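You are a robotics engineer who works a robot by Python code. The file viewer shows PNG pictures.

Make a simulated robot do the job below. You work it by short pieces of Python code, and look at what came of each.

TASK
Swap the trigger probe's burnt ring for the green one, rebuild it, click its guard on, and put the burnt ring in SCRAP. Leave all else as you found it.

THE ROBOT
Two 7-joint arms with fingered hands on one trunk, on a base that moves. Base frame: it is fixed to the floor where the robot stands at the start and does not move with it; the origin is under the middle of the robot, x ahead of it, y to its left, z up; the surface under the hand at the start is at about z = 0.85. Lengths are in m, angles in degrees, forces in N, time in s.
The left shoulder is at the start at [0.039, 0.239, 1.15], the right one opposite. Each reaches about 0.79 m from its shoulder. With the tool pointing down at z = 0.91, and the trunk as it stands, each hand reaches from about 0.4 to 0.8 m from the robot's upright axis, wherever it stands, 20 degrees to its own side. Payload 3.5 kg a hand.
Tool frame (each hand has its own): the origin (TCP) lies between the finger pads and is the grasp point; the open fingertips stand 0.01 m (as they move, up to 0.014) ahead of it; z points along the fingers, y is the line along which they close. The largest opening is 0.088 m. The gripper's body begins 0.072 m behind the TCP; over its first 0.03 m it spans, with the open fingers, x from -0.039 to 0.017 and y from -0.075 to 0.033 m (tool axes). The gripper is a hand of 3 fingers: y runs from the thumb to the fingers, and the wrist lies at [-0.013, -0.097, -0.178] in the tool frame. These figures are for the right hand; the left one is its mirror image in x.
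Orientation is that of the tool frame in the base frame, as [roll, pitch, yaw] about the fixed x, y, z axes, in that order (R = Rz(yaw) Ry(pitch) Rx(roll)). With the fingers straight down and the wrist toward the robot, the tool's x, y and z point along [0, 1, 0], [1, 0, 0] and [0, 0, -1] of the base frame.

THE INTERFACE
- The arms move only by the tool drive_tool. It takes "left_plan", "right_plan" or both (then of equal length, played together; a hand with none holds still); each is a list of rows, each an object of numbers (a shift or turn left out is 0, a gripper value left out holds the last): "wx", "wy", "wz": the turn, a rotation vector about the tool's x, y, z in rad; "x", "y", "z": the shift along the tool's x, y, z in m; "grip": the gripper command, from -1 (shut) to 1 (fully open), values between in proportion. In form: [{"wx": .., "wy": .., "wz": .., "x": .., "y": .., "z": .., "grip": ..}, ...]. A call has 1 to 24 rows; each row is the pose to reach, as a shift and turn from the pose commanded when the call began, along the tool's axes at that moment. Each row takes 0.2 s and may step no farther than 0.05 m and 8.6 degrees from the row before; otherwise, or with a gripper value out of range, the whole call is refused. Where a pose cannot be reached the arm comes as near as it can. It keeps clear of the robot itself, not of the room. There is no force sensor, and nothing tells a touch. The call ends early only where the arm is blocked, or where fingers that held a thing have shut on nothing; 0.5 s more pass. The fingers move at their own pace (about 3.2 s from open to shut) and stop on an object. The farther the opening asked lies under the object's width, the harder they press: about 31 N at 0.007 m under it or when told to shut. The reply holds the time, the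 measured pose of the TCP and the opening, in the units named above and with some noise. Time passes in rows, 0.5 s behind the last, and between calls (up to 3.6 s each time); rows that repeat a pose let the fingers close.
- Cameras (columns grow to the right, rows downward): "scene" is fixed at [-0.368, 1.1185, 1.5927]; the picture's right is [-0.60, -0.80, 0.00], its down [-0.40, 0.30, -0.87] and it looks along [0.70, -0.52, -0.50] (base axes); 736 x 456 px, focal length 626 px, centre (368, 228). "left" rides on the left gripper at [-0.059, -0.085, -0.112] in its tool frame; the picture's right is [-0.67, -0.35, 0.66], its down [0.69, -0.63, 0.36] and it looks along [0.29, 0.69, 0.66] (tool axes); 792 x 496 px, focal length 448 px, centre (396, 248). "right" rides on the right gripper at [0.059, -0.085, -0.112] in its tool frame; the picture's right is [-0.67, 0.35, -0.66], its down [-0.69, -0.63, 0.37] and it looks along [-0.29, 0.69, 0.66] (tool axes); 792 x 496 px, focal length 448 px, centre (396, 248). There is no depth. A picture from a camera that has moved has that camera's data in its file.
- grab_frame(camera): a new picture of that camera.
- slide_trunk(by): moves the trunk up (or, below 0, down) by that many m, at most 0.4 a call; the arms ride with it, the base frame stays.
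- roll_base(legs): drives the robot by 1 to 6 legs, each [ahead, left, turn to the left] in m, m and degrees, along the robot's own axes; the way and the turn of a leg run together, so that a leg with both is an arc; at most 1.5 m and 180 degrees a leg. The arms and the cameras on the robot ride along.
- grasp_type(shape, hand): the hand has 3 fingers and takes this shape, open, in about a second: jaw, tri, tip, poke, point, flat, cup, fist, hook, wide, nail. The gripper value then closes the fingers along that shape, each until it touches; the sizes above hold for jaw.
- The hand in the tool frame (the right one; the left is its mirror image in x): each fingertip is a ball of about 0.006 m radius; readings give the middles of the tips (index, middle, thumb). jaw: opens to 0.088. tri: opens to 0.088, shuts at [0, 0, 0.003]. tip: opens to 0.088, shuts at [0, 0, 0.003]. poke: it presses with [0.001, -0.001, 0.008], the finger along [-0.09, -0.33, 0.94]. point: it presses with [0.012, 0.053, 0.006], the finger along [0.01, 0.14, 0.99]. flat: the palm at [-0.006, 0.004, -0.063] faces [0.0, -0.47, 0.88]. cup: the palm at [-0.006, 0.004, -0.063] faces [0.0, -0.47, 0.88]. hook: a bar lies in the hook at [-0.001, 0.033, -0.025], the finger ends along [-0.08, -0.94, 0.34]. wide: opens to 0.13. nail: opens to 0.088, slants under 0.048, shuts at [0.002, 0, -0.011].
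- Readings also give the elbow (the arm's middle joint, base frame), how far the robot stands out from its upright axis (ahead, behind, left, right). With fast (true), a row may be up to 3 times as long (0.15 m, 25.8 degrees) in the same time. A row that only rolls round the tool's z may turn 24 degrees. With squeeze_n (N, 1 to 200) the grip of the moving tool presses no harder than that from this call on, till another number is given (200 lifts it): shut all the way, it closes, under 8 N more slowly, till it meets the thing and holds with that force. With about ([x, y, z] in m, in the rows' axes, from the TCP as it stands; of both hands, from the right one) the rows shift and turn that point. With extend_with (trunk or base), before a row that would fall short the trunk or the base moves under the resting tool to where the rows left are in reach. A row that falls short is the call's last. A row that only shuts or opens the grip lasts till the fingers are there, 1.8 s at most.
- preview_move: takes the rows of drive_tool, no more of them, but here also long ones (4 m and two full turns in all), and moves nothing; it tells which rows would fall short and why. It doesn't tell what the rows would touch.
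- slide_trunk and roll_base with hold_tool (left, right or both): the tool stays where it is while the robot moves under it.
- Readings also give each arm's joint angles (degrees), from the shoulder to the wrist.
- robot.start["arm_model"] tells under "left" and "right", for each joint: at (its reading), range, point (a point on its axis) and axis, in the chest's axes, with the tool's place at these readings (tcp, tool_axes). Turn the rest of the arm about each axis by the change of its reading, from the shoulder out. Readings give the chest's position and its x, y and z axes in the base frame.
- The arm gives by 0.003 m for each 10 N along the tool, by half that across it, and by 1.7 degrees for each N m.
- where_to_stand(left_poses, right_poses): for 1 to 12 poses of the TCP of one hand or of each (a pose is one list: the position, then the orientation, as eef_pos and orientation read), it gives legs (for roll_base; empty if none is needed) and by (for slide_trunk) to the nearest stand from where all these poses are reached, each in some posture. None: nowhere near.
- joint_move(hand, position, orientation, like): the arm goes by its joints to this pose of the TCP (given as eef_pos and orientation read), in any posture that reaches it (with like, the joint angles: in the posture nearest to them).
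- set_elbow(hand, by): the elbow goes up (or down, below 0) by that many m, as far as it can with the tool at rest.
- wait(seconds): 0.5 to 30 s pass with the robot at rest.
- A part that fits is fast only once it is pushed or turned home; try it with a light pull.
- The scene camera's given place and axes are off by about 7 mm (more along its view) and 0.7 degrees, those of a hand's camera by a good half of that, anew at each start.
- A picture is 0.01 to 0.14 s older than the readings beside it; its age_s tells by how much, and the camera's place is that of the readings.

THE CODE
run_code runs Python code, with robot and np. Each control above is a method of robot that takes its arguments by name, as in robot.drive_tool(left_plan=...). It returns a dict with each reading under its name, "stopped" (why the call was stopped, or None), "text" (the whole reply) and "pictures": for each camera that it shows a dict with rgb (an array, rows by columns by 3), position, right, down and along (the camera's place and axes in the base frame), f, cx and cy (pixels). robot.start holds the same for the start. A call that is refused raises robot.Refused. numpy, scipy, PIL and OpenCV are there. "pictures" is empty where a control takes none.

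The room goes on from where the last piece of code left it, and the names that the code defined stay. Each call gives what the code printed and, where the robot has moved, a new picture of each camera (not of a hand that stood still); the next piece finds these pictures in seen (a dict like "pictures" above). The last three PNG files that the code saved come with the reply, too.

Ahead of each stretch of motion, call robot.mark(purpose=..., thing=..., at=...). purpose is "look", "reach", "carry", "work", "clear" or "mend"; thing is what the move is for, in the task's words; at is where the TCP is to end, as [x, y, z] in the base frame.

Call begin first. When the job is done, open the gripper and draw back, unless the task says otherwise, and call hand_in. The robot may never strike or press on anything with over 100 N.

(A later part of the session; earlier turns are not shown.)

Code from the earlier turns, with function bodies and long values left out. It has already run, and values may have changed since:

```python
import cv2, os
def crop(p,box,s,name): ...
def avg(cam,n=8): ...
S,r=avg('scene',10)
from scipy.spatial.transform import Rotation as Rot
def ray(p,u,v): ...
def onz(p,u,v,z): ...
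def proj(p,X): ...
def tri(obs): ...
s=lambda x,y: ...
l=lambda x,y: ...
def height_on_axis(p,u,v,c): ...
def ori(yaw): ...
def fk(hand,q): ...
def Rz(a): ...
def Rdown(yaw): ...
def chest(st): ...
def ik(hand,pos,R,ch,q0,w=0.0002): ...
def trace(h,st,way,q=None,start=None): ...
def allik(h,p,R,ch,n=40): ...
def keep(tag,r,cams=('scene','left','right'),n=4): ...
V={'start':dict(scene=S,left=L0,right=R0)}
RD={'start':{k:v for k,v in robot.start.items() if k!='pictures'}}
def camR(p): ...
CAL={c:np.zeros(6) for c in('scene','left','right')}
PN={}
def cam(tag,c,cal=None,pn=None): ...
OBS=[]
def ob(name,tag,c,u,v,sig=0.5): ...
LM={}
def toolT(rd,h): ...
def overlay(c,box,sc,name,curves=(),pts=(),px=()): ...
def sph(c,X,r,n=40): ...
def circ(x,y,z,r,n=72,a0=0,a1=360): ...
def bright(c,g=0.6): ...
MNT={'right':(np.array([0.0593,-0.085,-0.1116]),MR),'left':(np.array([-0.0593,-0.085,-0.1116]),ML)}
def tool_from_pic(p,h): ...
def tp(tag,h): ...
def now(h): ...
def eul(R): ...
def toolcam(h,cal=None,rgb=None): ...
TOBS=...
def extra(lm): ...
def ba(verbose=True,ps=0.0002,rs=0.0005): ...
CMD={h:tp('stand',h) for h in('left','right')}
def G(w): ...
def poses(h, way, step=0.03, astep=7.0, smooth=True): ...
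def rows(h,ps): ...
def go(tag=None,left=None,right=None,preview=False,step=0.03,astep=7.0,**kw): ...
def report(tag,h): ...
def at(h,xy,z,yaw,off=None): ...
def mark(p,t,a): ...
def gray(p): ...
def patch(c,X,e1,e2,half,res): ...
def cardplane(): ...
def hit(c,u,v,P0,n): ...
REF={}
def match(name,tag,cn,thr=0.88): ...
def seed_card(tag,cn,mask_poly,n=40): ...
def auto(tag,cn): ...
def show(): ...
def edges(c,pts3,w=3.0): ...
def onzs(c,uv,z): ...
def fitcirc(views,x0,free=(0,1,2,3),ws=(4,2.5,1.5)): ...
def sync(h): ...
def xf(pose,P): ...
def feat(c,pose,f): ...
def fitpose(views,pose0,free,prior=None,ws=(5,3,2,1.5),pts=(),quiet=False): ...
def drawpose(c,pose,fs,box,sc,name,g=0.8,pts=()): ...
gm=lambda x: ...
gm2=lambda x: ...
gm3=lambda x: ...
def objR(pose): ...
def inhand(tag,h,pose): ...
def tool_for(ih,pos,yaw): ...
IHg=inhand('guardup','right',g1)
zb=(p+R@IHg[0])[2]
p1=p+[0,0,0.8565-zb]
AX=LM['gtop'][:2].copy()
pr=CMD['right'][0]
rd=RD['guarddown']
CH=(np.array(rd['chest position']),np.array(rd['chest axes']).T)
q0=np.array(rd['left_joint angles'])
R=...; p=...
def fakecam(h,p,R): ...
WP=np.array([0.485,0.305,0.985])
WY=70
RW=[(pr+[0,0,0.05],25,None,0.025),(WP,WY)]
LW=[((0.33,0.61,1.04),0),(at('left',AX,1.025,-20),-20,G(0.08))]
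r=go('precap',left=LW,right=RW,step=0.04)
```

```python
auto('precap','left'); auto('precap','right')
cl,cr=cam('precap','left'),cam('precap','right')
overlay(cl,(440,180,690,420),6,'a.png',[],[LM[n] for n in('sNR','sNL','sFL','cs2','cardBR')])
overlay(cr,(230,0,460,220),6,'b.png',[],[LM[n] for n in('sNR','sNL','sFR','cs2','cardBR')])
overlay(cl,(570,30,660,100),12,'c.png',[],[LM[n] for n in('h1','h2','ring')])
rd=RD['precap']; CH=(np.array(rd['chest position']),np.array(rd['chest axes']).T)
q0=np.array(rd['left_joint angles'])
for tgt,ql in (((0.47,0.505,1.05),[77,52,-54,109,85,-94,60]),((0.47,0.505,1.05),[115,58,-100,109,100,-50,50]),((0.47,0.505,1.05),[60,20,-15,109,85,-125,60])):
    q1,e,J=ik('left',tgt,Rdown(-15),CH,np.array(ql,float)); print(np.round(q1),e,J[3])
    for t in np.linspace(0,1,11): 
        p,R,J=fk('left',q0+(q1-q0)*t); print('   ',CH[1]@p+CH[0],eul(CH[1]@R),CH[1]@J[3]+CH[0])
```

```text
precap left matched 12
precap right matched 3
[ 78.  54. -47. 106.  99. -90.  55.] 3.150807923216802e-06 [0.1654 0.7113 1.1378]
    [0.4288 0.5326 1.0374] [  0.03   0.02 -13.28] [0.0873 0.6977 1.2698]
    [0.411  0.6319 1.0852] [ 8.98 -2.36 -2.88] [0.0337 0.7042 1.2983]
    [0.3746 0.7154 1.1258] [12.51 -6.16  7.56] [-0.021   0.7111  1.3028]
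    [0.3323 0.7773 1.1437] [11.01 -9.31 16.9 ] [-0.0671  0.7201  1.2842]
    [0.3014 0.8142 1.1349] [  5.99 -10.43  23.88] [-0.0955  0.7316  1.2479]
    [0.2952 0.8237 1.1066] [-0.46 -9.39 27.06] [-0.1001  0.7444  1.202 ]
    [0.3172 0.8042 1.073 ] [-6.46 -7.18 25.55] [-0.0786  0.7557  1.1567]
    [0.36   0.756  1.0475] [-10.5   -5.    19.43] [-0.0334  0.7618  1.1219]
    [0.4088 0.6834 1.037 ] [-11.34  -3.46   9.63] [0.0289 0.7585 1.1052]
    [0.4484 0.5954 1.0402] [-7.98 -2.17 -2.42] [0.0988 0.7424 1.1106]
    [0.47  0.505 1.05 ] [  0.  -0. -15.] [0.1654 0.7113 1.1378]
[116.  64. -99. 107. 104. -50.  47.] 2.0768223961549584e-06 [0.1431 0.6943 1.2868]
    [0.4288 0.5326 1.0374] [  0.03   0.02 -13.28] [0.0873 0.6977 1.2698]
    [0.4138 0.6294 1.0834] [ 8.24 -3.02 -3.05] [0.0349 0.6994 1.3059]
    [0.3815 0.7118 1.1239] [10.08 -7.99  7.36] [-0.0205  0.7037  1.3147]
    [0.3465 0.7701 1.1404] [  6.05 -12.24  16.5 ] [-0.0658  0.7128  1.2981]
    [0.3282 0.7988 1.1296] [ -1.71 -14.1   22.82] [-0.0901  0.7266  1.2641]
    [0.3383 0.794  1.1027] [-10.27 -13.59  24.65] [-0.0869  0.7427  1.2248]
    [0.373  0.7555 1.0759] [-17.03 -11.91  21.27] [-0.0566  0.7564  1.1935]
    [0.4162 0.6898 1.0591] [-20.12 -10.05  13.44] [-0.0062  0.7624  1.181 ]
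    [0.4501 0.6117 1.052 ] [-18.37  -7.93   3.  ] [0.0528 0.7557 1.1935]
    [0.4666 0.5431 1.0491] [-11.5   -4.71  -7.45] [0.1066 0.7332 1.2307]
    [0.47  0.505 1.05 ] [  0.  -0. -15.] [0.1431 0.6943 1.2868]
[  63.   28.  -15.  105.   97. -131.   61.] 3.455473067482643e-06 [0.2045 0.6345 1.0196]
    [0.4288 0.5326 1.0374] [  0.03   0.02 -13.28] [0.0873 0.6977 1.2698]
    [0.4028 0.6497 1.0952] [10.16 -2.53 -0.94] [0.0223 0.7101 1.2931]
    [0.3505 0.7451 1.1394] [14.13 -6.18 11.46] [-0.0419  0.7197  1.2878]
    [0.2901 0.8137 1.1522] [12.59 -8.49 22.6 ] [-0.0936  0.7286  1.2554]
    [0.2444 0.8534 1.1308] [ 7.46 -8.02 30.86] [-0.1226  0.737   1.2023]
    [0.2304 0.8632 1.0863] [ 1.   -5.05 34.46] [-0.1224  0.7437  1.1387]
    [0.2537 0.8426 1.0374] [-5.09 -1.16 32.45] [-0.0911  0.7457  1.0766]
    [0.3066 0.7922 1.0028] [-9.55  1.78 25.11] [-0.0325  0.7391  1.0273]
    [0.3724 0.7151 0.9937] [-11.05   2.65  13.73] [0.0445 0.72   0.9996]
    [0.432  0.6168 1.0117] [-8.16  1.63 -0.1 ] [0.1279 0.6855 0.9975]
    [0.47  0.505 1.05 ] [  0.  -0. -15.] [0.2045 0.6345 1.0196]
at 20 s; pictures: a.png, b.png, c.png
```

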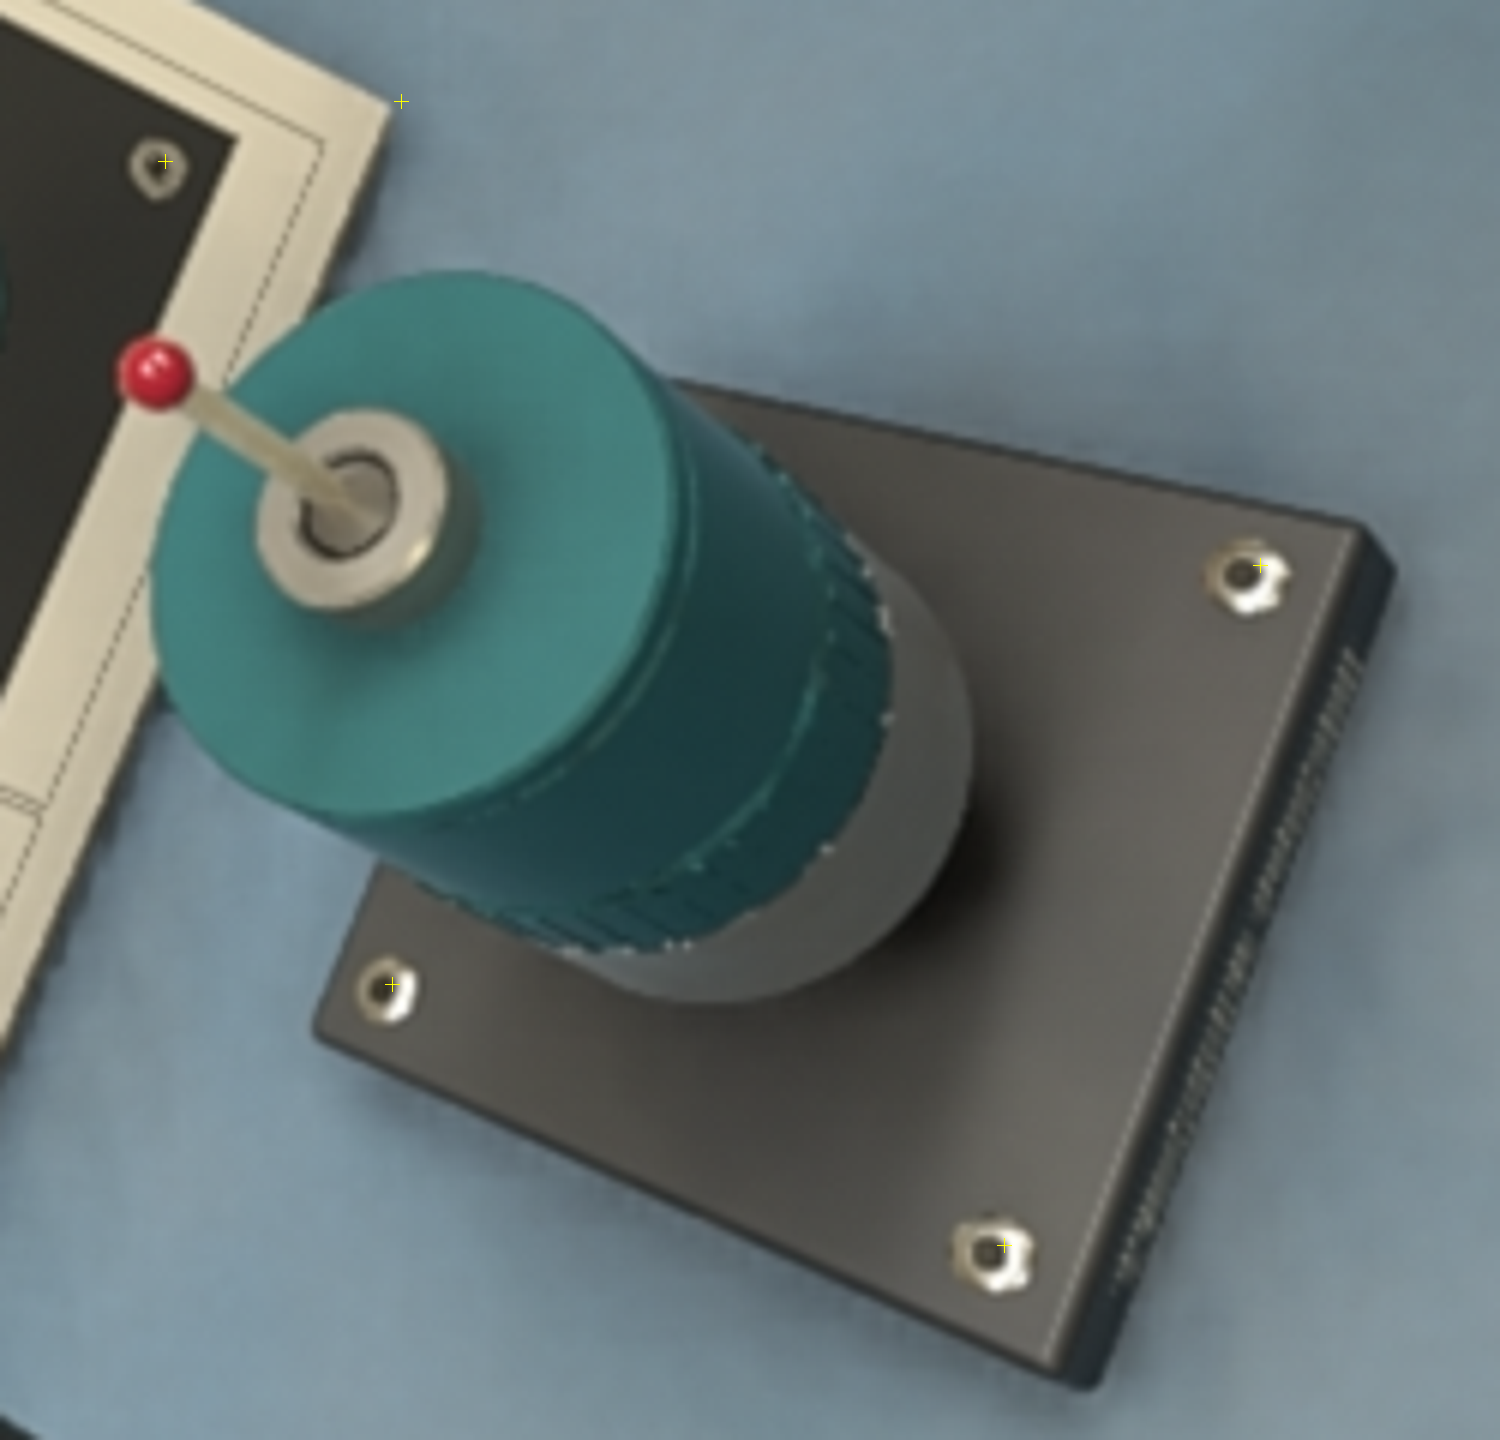

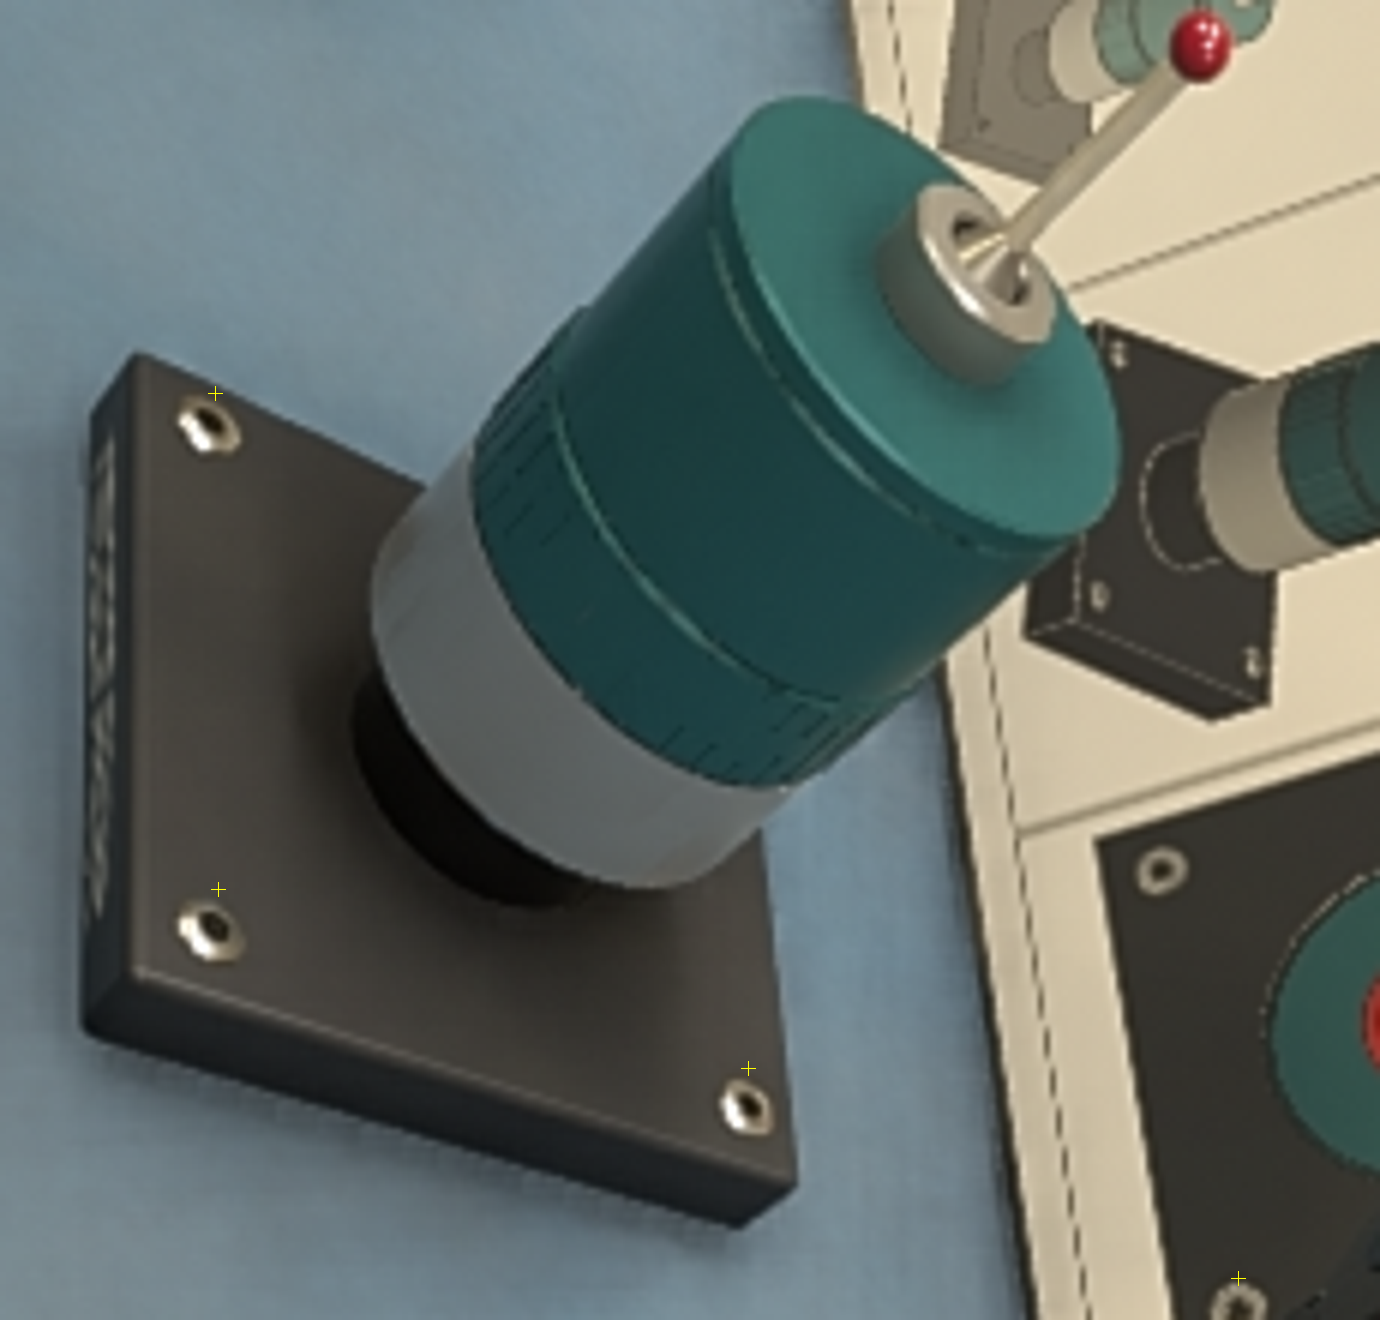

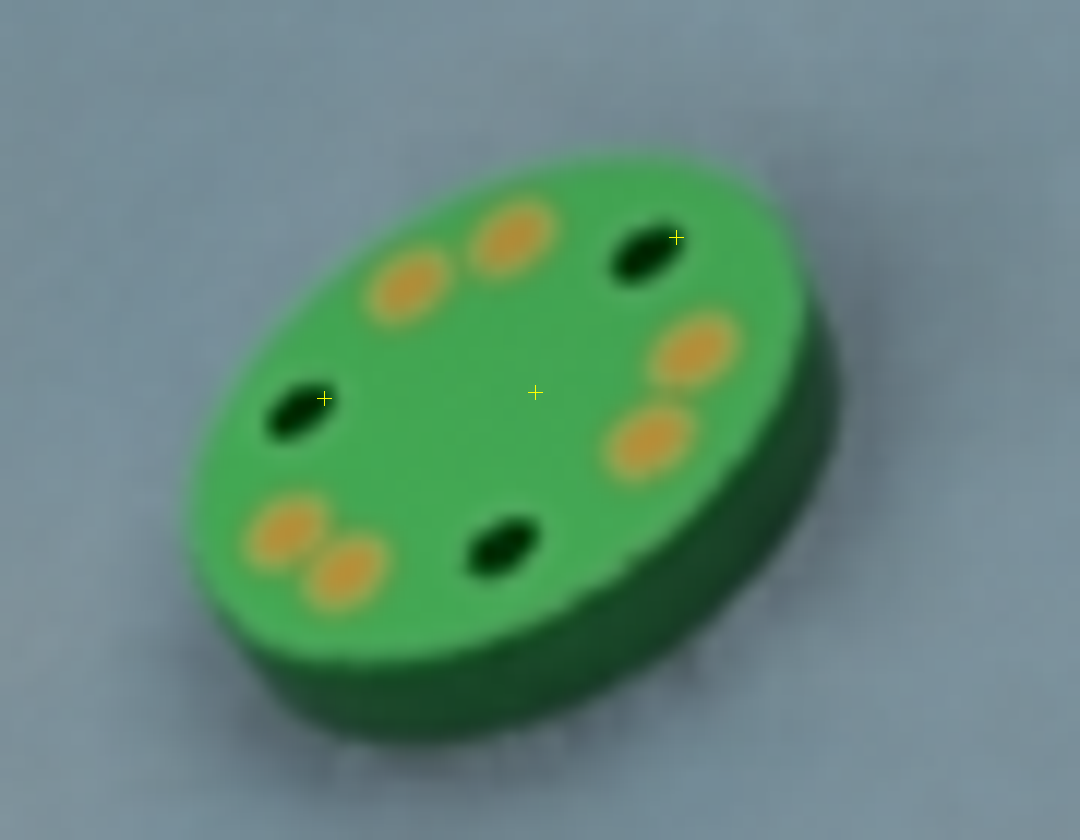

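```python
for h in('right','left'):
    print(h,'call',tool_from_pic(r['pictures'][h],h)[0],r['pictures'][h]['age_s'],'kept',tp('precap',h)[0],'seen',tool_from_pic(seen[h],h)[0])
    for i in range(5):
        g=robot.grab_frame(camera=h); p=g['pictures'][h]; P_,R_=tool_from_pic(p,h); print(P_,eul(R_),p['age_s'],cv2.phaseCorrelate(gray(p)[:150,200:700].copy(),gray(V['precap'][h])[:150,200:700].copy())[0])
print(g.keys())
for t in V:
    print(t,[np.round((np.array(RD[t][h+'_eef_pos'])-tp(t,h)[0])*1000,1) for h in('right','left')],RD[t]['chest position'],np.round(PN.get((t,'right'),np.zeros(6))*1000,2))
```

```text
Traceback (most recent call last):
  File "code29", line 3, in <module>
    print(h,'call',tool_from_pic(r['pictures'][h],h)[0],r['pictures'][h]['age_s'],'kept',tp('precap',h)[0],'seen',tool_from_pic(seen[h],h)[0])
                                 ~~~~~~~~~~~~~^^^
KeyError: 'right'
at 20 s; pictures: none, as the robot has not moved
```

```python
print(r['pictures'].keys(), seen.keys())
for h in('right','left'):
    print(h,'kept',tp('precap',h)[0],'seen',tool_from_pic(seen[h],h)[0] if h in seen else None)
    for i in range(5):
        g=robot.grab_frame(camera=h); p=g['pictures'][h]; P_,R_=tool_from_pic(p,h); print(P_,eul(R_),p['age_s'],cv2.phaseCorrelate(gray(p)[:150,200:700].copy(),gray(V['precap'][h])[:150,200:700].copy())[0])
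print(g.keys())
for t in V:
    print(t,[np.round((np.array(RD[t][h+'_eef_pos'])-tp(t,h)[0])*1000,1) for h in('right','left')],RD[t]['chest position'],np.round(PN.get((t,'right'),np.zeros(6))*1000,2))
```

```text
dict_keys([]) dict_keys(['scene', 'right', 'left'])
right kept [0.4847 0.3046 0.9848] seen [0.4847 0.3046 0.9848]
[0.4847 0.3046 0.9848] [ 0.05 -0.09 70.12] 0.081 (-0.0007212968715180068, -0.00594482110834349)
[0.4847 0.3046 0.9848] [ 0.05 -0.09 70.12] 0.081 (-0.0031717793079906187, -0.0003665757621860166)
[0.4847 0.3046 0.9848] [ 0.05 -0.09 70.12] 0.081 (-0.0030075718808291185, -0.007230362889103503)
[0.4847 0.3046 0.9848] [ 0.05 -0.09 70.12] 0.081 (0.0008555999337716003, -0.003057352645157607)
[0.4847 0.3046 0.9848] [ 0.05 -0.09 70.12] 0.081 (-0.001338340929549986, -0.010771994906079385)
left kept [0.4295 0.5351 1.0356] seen [0.4295 0.5351 1.0356]
[0.4295 0.5351 1.0356] [ -0.15  -0.06 -13.29] 0.076 (0.00030271888749666687, -0.0009906904045493548)
[0.4295 0.5351 1.0356] [ -0.15  -0.06 -13.29] 0.076 (-0.0019756270488073824, 0.005808580767990179)
[0.4295 0.5351 1.0356] [ -0.15  -0.06 -13.29] 0.076 (-0.005822433453431586, 0.0028964972505747255)
[0.4295 0.5351 1.0356] [ -0.15  -0.06 -13.29] 0.076 (4.675124367281569e-05, -0.0031493047120676465)
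[0.4295 0.5351 1.0356] [ -0.15  -0.06 -13.29] 0.076 (-0.008333428094459805, -0.009072396449170128)
dict_keys(['stopped', 'text', 'taken', 'pictures'])
start [array([ 0.3, -0.5,  0.1]), array([-0.4, -0.7, -0.1])] [0.0153, 0.0021, 1.1481] [-0.06 -0.08 -0.08 -0.25  0.22 -0.04]
stand [array([-0.3, -0.7, -0.5]), array([ 0.3, -0.9, -0.1])] [0.0282, 0.2216, 1.1475] [ 0.18  0.19  0.03  0.12 -0.59  0.45]
preguard [array([-0.7,  1.2, -0.8]), array([ 0.3, -1. , -0.1])] [0.0296, 0.2226, 1.1485] [ 0.5   0.29 -0.58  0.06  0.27 -0.27]
guardgrip [array([-1.3, -0.4, -0.7]), array([-0.3,  0.3, -0.3])] [0.0296, 0.2236, 1.1476] [-0.47 -0.73  0.47  0.06 -0.47 -0.48]
guardopen [array([-0.1,  1.1, -1.1]), array([-0.4, -1.6,  0.3])] [0.0296, 0.2221, 1.1477] [ 0.13  0.85 -0.49 -0.29  0.57  0.88]
guardgrip2 [array([-0.9,  1.5, -1.8]), array([-0.2, -1. ,  1.5])] [0.0297, 0.2235, 1.1468] [0. 0. 0. 0. 0. 0.]
guardup [array([-2.8, -0. ,  0. ]), array([-0.1, -0.9,  1.4])] [0.0299, 0.2219, 1.1466] [-0.98 -0.33  0.3   0.17  0.29 -0.1 ]
guardover [array([-2.3, -1. , -1.4]), array([-0.2, -1. ,  1.5])] [0.0295, 0.2223, 1.1484] [ 0.12 -0.02  0.15  0.08 -0.29 -0.11]
guarddown [array([-1.9,  2. , -0.5]), array([-0.2, -1. ,  1.5])] [0.0293, 0.222, 1.1484] [0. 0. 0. 0. 0. 0.]
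precap [array([-2.2,  2.3, -0.1]), array([ 0. , -0.3,  0.1])] [0.0316, 0.2229, 1.1463] [0. 0. 0. 0. 0. 0.]
at 20 s; pictures: none, as the robot has not moved
```

```python
for n,a in dict(sNR=(1241,574),sNL=(988,1253),sFL=(382,989),cs2=(158,168),cardBR=(388,107),ruby=(156,374)).items():
    if not any(o[:3]==(n,'precap','left') for o in OBS): ob(n,'precap','left',440+a[0]/6,180+a[1]/6)
for n,a in dict(h1=(301,411),h2=(647,254),h3=(503,547),ring=(503,405)).items(): ob(n,'precap','left',570+a[0]/12,30+a[1]/12)
for n,a in dict(sNR=(213,927),sNL=(210,421),sFR=(749,1105),ruby=(1201,46)).items():
    if not any(o[:3]==(n,'precap','right') for o in OBS): ob(n,'precap','right',230+a[0]/6,a[1]/6)
ob('ruby','guardup','right',290+177/7,280+630/7,0.8); ob('ruby','start','scene',335+408/16,185+763/16,0.4)
def meas(tag,h):
    p1,R1=tp(tag,h); p2,R2=toolT(RD[tag],h)
    return (p1+p2)/2,Rot.from_matrix([R1,R2]).mean().as_matrix()
TP={}
def tpose(tag,h): return TP.get((tag,h)) or meas(tag,h)
def cam(tag,c):
    p=V[tag][c]
    if c=='scene':
        R=camR(p); pos=p['position']+R@CAL[c][:3]; R=R@Rot.from_rotvec(CAL[c][3:]).as_matrix(); return dict(p,position=pos,right=R[:,0],down=R[:,1],along=R[:,2])
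    return dict(fakecam(c,*tpose(tag,c)),rgb=p['rgb'])
def ba(verbose=False,ps=0.0007,rs=0.002,it=4):
    from collections import Counter
    cnt=Counter(o[0] for o in OBS); names=sorted(n for n in cnt if cnt[n]>1); obs=[o for o in OBS if cnt[o[0]]>1]
    hv=sorted({(o[1],o[2]) for o in obs if o[2]!='scene'}); cs=['scene','left','right']; nv=len(hv)
    for n in names:
        if n not in LM: LM[n]=tri([(cam(o[1],o[2]),o[3],o[4]) for o in obs if o[0]==n])[0]
    M=[meas(*v) for v in hv]; Mp=np.array([m[0] for m in M]); MRo=np.array([m[1] for m in M]); hi=np.array([cs.index(v[1]) for v in hv])
    mp=np.array([S['position'],MNT['left'][0],MNT['right'][0]]); mR=np.array([camR(S),MNT['left'][1],MNT['right'][1]])
    vi=np.array([nv if o[2]=='scene' else hv.index(o[1:3]) for o in obs]); li=np.array([names.index(o[0]) for o in obs]); UV=np.array([o[3:5] for o in obs]); SG=np.array([o[5] for o in obs])
    F=np.where(vi==nv,626.4,448.5); CC=np.where((vi==nv)[:,None],[368,228],[396,248])
    def d0(v,m): t=tpose(*v); return np.r_[t[0]-m[0],Rot.from_matrix(t[1]@m[1].T).as_rotvec()]
    x=np.r_[np.concatenate([CAL[c] for c in cs]),np.concatenate([d0(v,m) for v,m in zip(hv,M)]),np.concatenate([LM[n] for n in names])]
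    TX=np.array([t[1] for t in TOBS]); TH=np.array([cs.index(t[0]) for t in TOBS]); TU=np.array([t[2:4] for t in TOBS])
    sc=np.r_[.005,.005,.008,[.008]*3,[.0028]*3,[.005]*3,[.0028]*3,[.005]*3]
    def f(x):
        cal=x[:18].reshape(3,6); pn=x[18:18+6*nv].reshape(-1,6); L=x[18+6*nv:].reshape(-1,3)
        cp=mp+np.einsum('nij,nj->ni',mR,cal[:,:3]); cR=mR@Rot.from_rotvec(cal[:,3:]).as_matrix()
        TR=Rot.from_rotvec(pn[:,3:]).as_matrix()@MRo
        P_=np.vstack([Mp+pn[:,:3]+np.einsum('nij,nj->ni',TR,cp[hi]),cp[:1]]); R_=np.concatenate([TR@cR[hi],cR[:1]])
        Q=np.einsum('nji,nj->ni',R_[vi],L[li]-P_[vi]); e=(Q[:,:2]/Q[:,2:]*F[:,None]+CC-UV)/SG[:,None]
        Q=np.einsum('nji,nj->ni',cR[TH],TX-cp[TH]); et=(Q[:,:2]/Q[:,2:]*448.5+[396,248]-TU)/2.5
        return np.r_[e.ravel(),et.ravel(),extra(dict(zip(names,L))),x[:18]/sc,(pn/np.r_[[ps]*3,[rs]*3]).ravel()]
    for k in range(it):
        r0=f(x); J=np.stack([(f(x+1e-6*np.eye(1,len(x),i)[0])-r0)/1e-6 for i in range(len(x))],1)
        for kk in range(4):
            r0=f(x); w=np.ones(len(r0)); 
            if k>0: w[:2*len(obs)]=1/(1+(r0[:2*len(obs)]/2)**2)
            Hh=J.T@(J*w[:,None]); x=x-np.linalg.solve(Hh,J.T@(w*r0))
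    sd=np.sqrt(np.diag(np.linalg.inv(Hh))); r0=f(x)
    for i,c in enumerate(cs):
        CAL[c]=x[6*i:6*i+6]
        if verbose: print(c,CAL[c],'+-',sd[6*i:6*i+6])
    for i,v in enumerate(hv):
        d=x[18+6*i:24+6*i]; TP[v]=(M[i][0]+d[:3],Rot.from_rotvec(d[3:]).as_matrix()@M[i][1])
        if verbose: print(v,TP[v][0],eul(TP[v][1]),'cam-',np.round((tp(*v)[0]-TP[v][0])*1000,1),'read-',np.round((toolT(RD[v[0]],v[1])[0]-TP[v][0])*1000,1),int((vi==i).sum()))
    k=18+6*nv
    for i,n in enumerate(names):
        LM[n]=x[k+3*i:k+3*i+3]
        if verbose and not n.startswith('c_'): print(n,LM[n],sd[k+3*i:k+3*i+3])
    e=r0[:2*len(obs)].reshape(-1,2); print('rms',np.sqrt((e**2).mean()).round(2),[(o[:3],np.round(a,1)) for o,a in zip(obs,e) if np.abs(a).max()>3])
def inhand(tag,h,pose):
    p,R=tpose(tag,h); return R.T@(pose[:3]-p),R.T@objR(pose)
ba(); auto('precap','right'); auto('precap','left'); auto('guardgrip2','right'); ba(True)
from scipy.optimize import minimize
tgt=(0.478,0.499,1.04)
q1,e,J=ik('left',tgt,Rdown(-20),CH,np.array([85,56,-58,106,100,-80,50.]))
def pathof(qv):
    qs=[q0+(qv-q0)*t for t in np.linspace(0,1,7)]+[qv+(q1-qv)*t for t in np.linspace(0,1,7)[1:]]
    F_=[fk('left',q) for q in qs]; return np.array([CH[1]@f[0]+CH[0] for f in F_]),[CH[1]@f[1] for f in F_]
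def cost(qv):
    P_,R_=pathof(qv); return np.linalg.norm(np.diff(P_,axis=0),axis=1).sum()+200*(np.clip(1.035-P_[:,2],0,None)**2).sum()+0.1*sum(1+R[2,2] for R in R_)+1e-5*((qv-(q0+q1)/2)**2).sum()
qv=minimize(cost,(q0+q1)/2,method='BFGS',options=dict(eps=0.01,maxiter=60)).x
P_,R_=pathof(qv); print(np.round(qv),np.round(q1))
for a,b in zip(P_,R_): print(a,eul(b))
```

```text
rms 0.23 []
precap right matched 14
precap left matched 0
guardgrip2 right matched 20
scene [ 0.0013 -0.0044 -0.0021  0.0037  0.0028  0.0085] +- [0.0034 0.0033 0.003  0.0026 0.0027 0.0023]
left [-0.0041 -0.0033  0.0024  0.0022 -0.0004  0.0037] +- [0.0007 0.0007 0.0012 0.0024 0.0023 0.0019]
right [-0.0033 -0.001   0.0055  0.0034  0.0033 -0.0007] +- [0.0006 0.0006 0.0011 0.002  0.0022 0.0015]
('guardgrip', 'right') [0.4753 0.5048 0.9851] [-0.41  0.01 39.87] cam- [1.3 0.8 0.2] read- [ 0.   0.4 -0.4] 21
('guardgrip2', 'right') [0.4776 0.5007 0.985 ] [ 0.19 -0.24 40.22] cam- [ 0.4 -0.9  0.7] read- [-0.5  0.5 -1.1] 20
('guardopen', 'right') [0.476  0.4975 0.9859] [-0.37  0.11 39.7 ] cam- [ 0.4 -0.9  0.9] read- [ 0.3  0.2 -0.2] 20
('guardover', 'right') [0.4568 0.3396 0.8995] [-2.71  4.36 24.91] cam- [0.7 0.7 0.4] read- [-1.6 -0.4 -1. ] 5
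('guardup', 'right') [0.4774 0.5    1.0404] [ 0.18 -0.2  40.2 ] cam- [ 1.5  0.4 -0.2] read- [-1.2  0.3 -0.2] 31
('precap', 'left') [0.4297 0.5342 1.0358] [ -0.12   0.02 -13.29] cam- [-0.2  0.9 -0.1] read- [-0.2  0.6 -0.1] 20
('precap', 'right') [0.4839 0.3066 0.9849] [ 0.08 -0.11 70.26] cam- [ 0.8 -2.1 -0.1] read- [-1.4  0.3 -0.2] 21
('preguard', 'right') [0.4744 0.4977 1.0291] [ 0.19  0.07 40.25] cam- [-0.  -0.4  0.9] read- [-0.7  0.8  0. ] 34
('stand', 'left') [0.131  0.7343 1.0101] [-0.07  0.06 22.66] cam- [-0.   0.3  0.1] read- [ 0.2 -0.6  0. ] 1
('stand', 'right') [0.4039 0.4768 1.087 ] [-0.09  0.07 22.65] cam- [ 0.4 -0.8  0.1] read- [ 0.  -1.4 -0.4] 35
('start', 'left') [0.305  0.4356 1.0086] [-0.06 -0.05  0.01] cam- [0.  0.4 0.2] read- [-0.3 -0.3  0. ] 21
('start', 'right') [0.4579 0.0924 1.0873] [-0.09  0.08 -0.03] cam- [-0.1  0.8  0.2] read- [0.1 0.3 0.3] 2
ball3 [0.6553 0.6394 1.0596] [0.0021 0.0012 0.0012]
ball4 [0.6771 0.5407 1.047 ] [0.0021 0.0009 0.0012]
cardBL [0.472  0.8537 0.8563] [0.0023 0.0015 0.0013]
cardBR [0.5912 0.453  0.8564] [0.0012 0.0007 0.0012]
cardTR [0.7323 0.497  1.1172] [0.0046 0.0011 0.0016]
cs2 [0.5974 0.4787 0.881 ] [0.0011 0.0007 0.0012]
gtop [0.48   0.4997 1.0001] [0.001  0.0006 0.0011]
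h1 [0.5912 0.3273 0.8625] [0.0013 0.0008 0.0013]
h2 [0.5752 0.3128 0.8625] [0.0012 0.0007 0.0013]
h3 [0.5707 0.3338 0.8625] [0.0015 0.0008 0.0015]
pNLb [0.4246 0.5286 0.8533] [0.001  0.0007 0.0015]
pNRb [0.4509 0.4445 0.8523] [0.001  0.0007 0.0014]
ring [0.5774 0.3245 0.8625] [0.0013 0.0008 0.0013]
ruby [0.4798 0.4994 0.9898] [0.0009 0.0006 0.0009]
sFL [0.5039 0.5446 0.8667] [0.0009 0.0006 0.001 ]
sFR [0.5245 0.4753 0.8672] [0.0011 0.0008 0.0012]
sNL [0.435  0.5235 0.8667] [0.0009 0.0006 0.001 ]
sNR [0.456  0.4546 0.8667] [0.0009 0.0006 0.001 ]
rms 0.23 []
[ 11. 115.   6. 132. 109. -37.  41.] [ 84.  57. -57. 104. 101. -79.  46.]
[0.4288 0.5326 1.0374] [  0.03   0.02 -13.28]
[0.4083 0.5675 1.0569] [  4.37  -0.7  -10.62]
[0.3848 0.598  1.0739] [ 6.14 -2.28 -7.33]
[0.3607 0.6194 1.0852] [ 5.27 -4.47 -4.1 ]
[0.3393 0.6284 1.0896] [ 1.99 -6.89 -1.55]
[0.3231 0.6231 1.0878] [-3.24 -9.24 -0.16]
[0.313  0.6026 1.0828] [ -9.76 -11.31  -0.33]
[0.3287 0.6336 1.0857] [-12.64 -13.48   3.55]
[0.3523 0.6427 1.0768] [-15.31 -13.43   4.21]
[0.384  0.6289 1.063 ] [-16.23 -11.76   1.36]
[0.4193 0.5952 1.0505] [-14.32  -8.96  -4.5 ]
[0.4519 0.5487 1.0424] [ -8.99  -5.1  -12.18]
[0.478 0.499 1.04 ] [  0.   0. -20.]
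at 20 s; pictures: none, as the robot has not moved
```

```python
AX=(LM['gtop'][:2]+LM['ruby'][:2])/2
pv,Rv,_=fk('left',qv); pv=CH[1]@pv+CH[0]+[0.0007,0.002,-0.0017]; Rv=CH[1]@Rv
tgt=at('left',AX,1.035,-20)
mark('mend','teal cap of the trigger probe',tgt)
r=robot.joint_move(hand='left',position=pv.tolist(),orientation=Rot.from_matrix(Rv).as_euler('xyz',degrees=True).tolist(),like=qv.tolist())
print(r['stopped'],r['left_eef_pos'],r['left_joint angles'],r['clock'])
qa=np.array(r['left_joint angles']); Pp=np.array([CH[1]@fk('left',qa+(q1-qa)*t)[0]+CH[0] for t in np.linspace(0,1,9)]); print(Pp)
if Pp[:,2].min()>1.025 and (Pp[:,:2]@[0.955,0.297]).max()<0.64:
    r=robot.joint_move(hand='left',position=tgt.tolist(),orientation=ori(-20),like=q1.tolist()); print(r['text'])
    CMD['left']=(tgt,Rdown(-20)); keep('overcap',r)
```

```text
None [0.3136, 0.6043, 1.0805] [9.8, 117.0, 6.1, 131.3, 110.1, -34.8, 39.9] 22.6
[[0.3137 0.6031 1.0819]
 [0.3239 0.63   1.0864]
 [0.3381 0.6444 1.0826]
 [0.3578 0.6454 1.0737]
 [0.3823 0.633  1.0629]
 [0.4091 0.6089 1.0528]
 [0.4355 0.5757 1.0453]
 [0.4588 0.5376 1.0409]
 [0.478  0.499  1.04  ]]
clock: 25.5
left_eef_pos: [0.4785, 0.4986, 1.0351]
left_orientation: [-179.9, 0.2, 69.9]
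left_gripper_width: 0.0812
left_shape: jaw
left_fingertips: [[-0.0044, 0.0444, 0.0035], [0.0091, 0.0456, 0.0038], [-0.0001, -0.0463, 0.0017]]
left_joint angles: [83.6, 56.2, -56.9, 104.0, 99.9, -78.3, 46.6]
left_elbow: [0.1654, 0.7089, 1.1633]
right_eef_pos: [0.4828, 0.3065, 0.985]
right_orientation: [179.9, -0.1, 160.3]
right_gripper_width: 0.0453
right_shape: jaw
right_fingertips: [[0.0046, 0.0279, 0.0043], [-0.009, 0.0284, 0.003], [-0.0012, -0.0298, 0.0034]]
right_joint angles: [108.1, 68.3, -99.2, 121.4, -113.7, 42.8, -153.4]
right_elbow: [0.4496, -0.061, 1.2611]
trunk travel left (down, up): [-0.225, 0.23]
robot x, y, heading: [0.017, 0.2155, 22.7]
stands out: [0.593, 0.244, 0.469, 0.494]
chest position: [0.0305, 0.2217, 1.1495]
chest axes: [[0.9139, 0.3804, -0.1419], [-0.3843, 0.9232, 0.0], [0.131, 0.0545, 0.9899]]
at 25 s; pictures: scene, left
```

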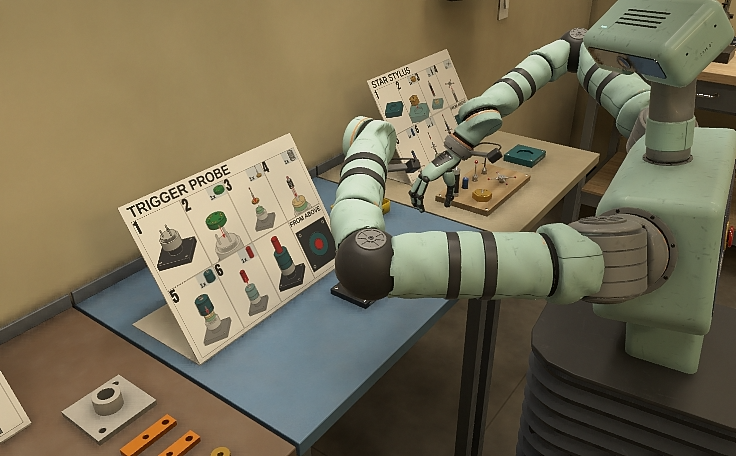

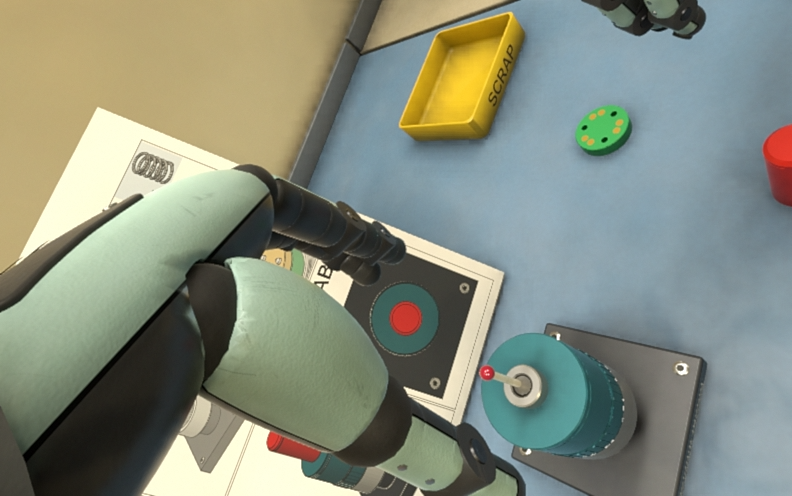

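```python
REF['sNR']=('precap','left',440+1241/6,180+574/6,'flat',0.005); REF['sFR']=('precap','right',230+749/6,1105/6,'flat',0.005)
for n,a in dict(h1=(301,411),h2=(647,254),h3=(503,547)).items(): REF[n]=('precap','left',570+a[0]/12,30+a[1]/12,'flat',0.004)
auto('overcap','left'); auto('overcap','right'); ba()
AX=(LM['gtop'][:2]+LM['ruby'][:2])/2; print(AX,tpose('overcap','left')[0]-CMD['left'][0],eul(tpose('overcap','left')[1]))
# cap frame: origin at the middle of its top face
capm=lambda x:[('c',0,x[6],-180,180),('c',x[7],x[8],-180,180),('c',x[9],x[10],-80,80),('s',-0.028,-0.005,x[11],1),('s',-0.028,-0.005,x[11],-1),('c',x[12],x[13],-70,70),('c',x[7],x[14],-150,150)]
vs=[cam('overcap','left'),cam('overcap','right'),cam('precap','left'),cam('guardup','right')]
cap0=fitpose([(c,capm) for c in vs],[*AX,0.953,0,0,0,0.0245,0.006,0.008,-0.045,0.026,0.025,-0.067,0.026,0.0045],(0,1,2,6,7,8,9,10,11,12,13,14),ws=(3,2,1.5))
drawpose(vs[0],cap0,capm,(460,310,660,480),7,'a.png'); drawpose(vs[1],cap0,capm,(270,0,450,170),7,'b.png')
```

```text
overcap left matched 7
overcap right matched 18
rms 0.24 []
[0.4807 0.4999] [-0.0004  0.0006  0.    ] [ -0.22   0.05 -20.16]
pose [0.48053, 0.49985, 0.95125] tilt [0. 0.] yaw 0.0 [0.02547, 0.00794, 0.00902, -0.04663, 0.02568, 0.02546, -0.06781, 0.02589, 0.00496] med 0.23 n 1115 sd [0.     0.     0.0001 0.0001 0.0001 0.     0.0003 0.0001 0.0001 0.0003 0.0001 0.    ]
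at 25 s; pictures: a.png, b.png
```

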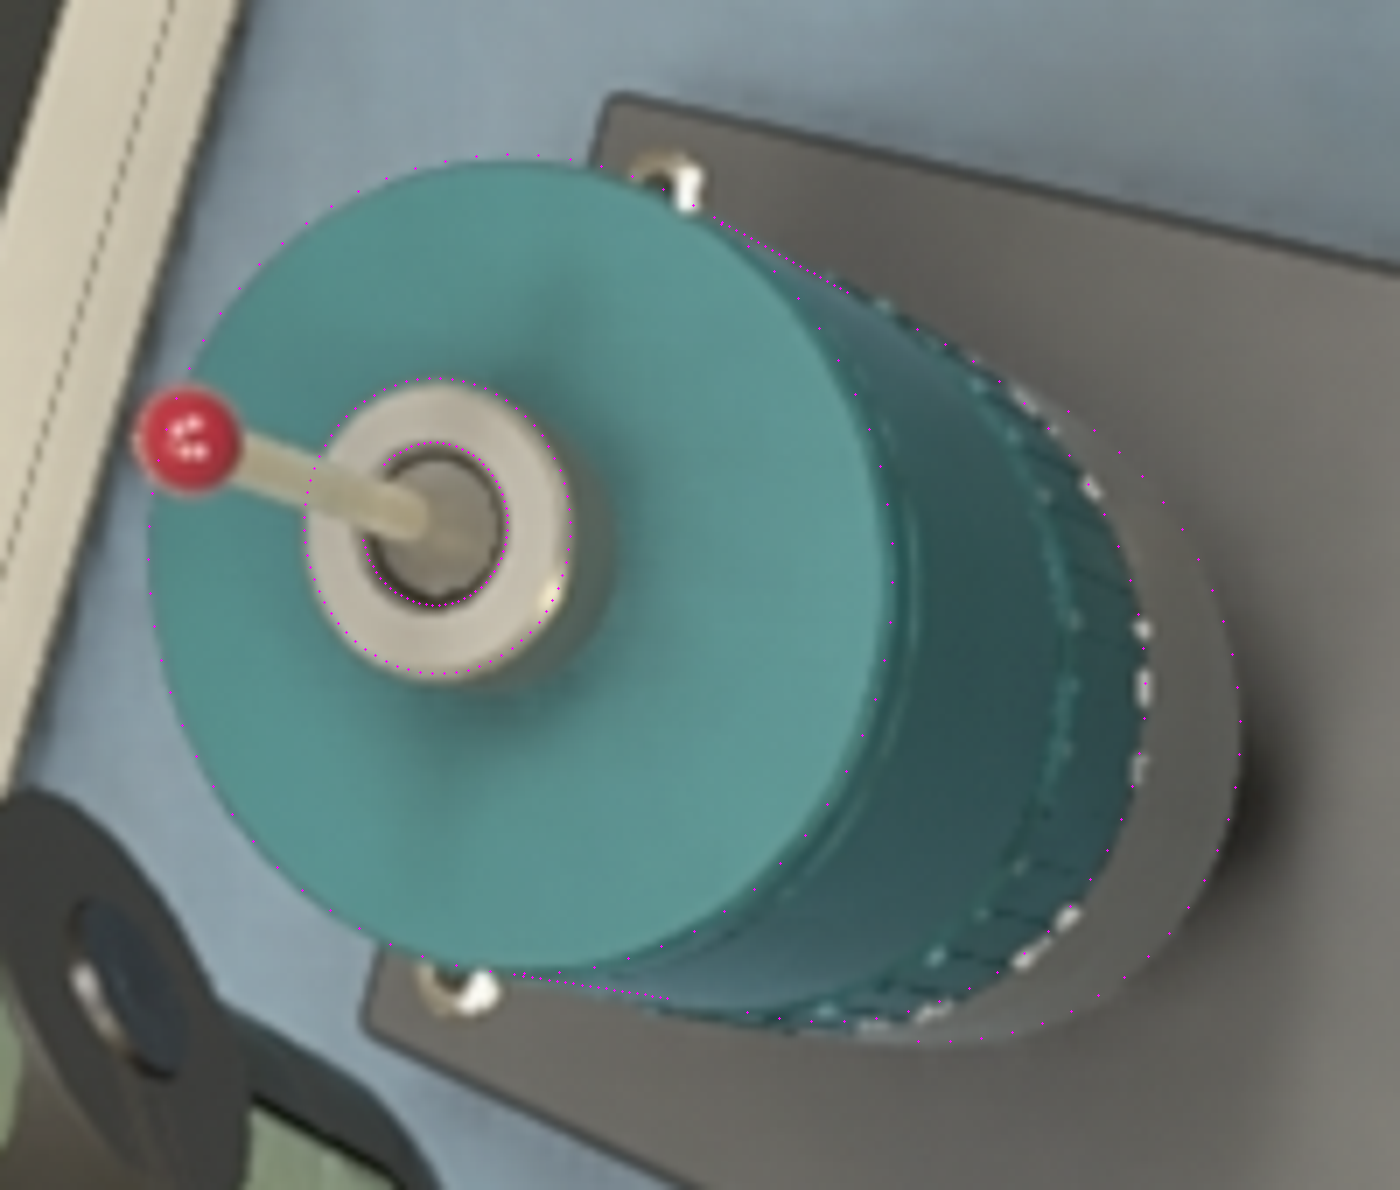

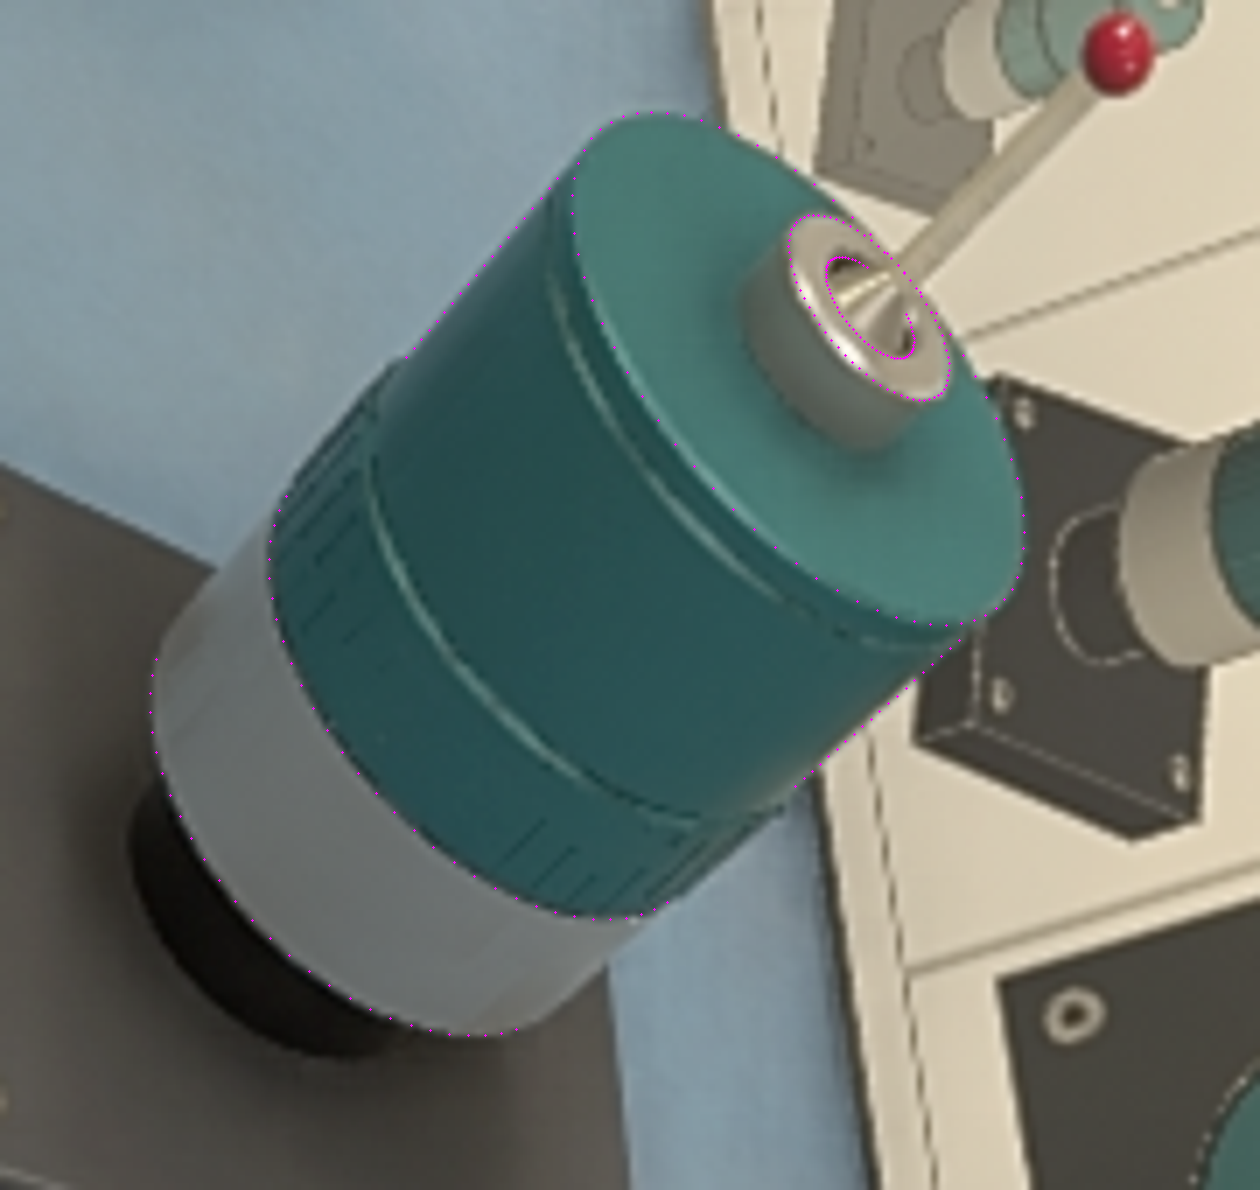

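```python
AX=cap0[:2].copy()
def report(tag,h):
    r=RD[tag]; p,R=meas(tag,h); CM[(tag,h)]=CMD[h]
    print(' ',h,'at',p,eul(R),'err mm',np.round((p-CMD[h][0])*1000,2),'w',r[h+'_gripper_width'],'tips',r[h+'_fingertips'],'q',r[h+'_joint angles'])
    for ln in r['text'].split('\n'):
        if ln.startswith(h+' '): print('  ',ln)
CM={}
p=at('left',AX,0.941,-20,[0.001,0,0])+[0.0004,-0.0005,0]
mark('reach','teal cap of the trigger probe',p)
r=go('capgrip',left=[(p+[0,0,0.02],-20,G(0.072),0.025),(p,-20,None,0.01),(p,None,G(0.06)),(p,None,-1)],squeeze_n=15)
crop(V['capgrip']['right'],(230,0,530,200),4,'a.png')
```

```text
== capgrip 7 rows; clock 29.7 stopped None trunk [-0.225, 0.23]
  left at [0.4812 0.5006 0.9408] [ -0.16   0.04 -20.08] err mm [ 0.58  2.2  -0.15] w 0.0417 tips [[-0.005, 0.0268, 0.0016], [0.0101, 0.0267, 0.0036], [0.0, -0.031, 0.0026]] q [73.0, 52.8, -59.5, 103.5, 86.1, -69.8, 43.8]
   left joints allow a turn about the tool's z of: [110.0, -90.0]
at 30 s; pictures: scene, left, a.png
```

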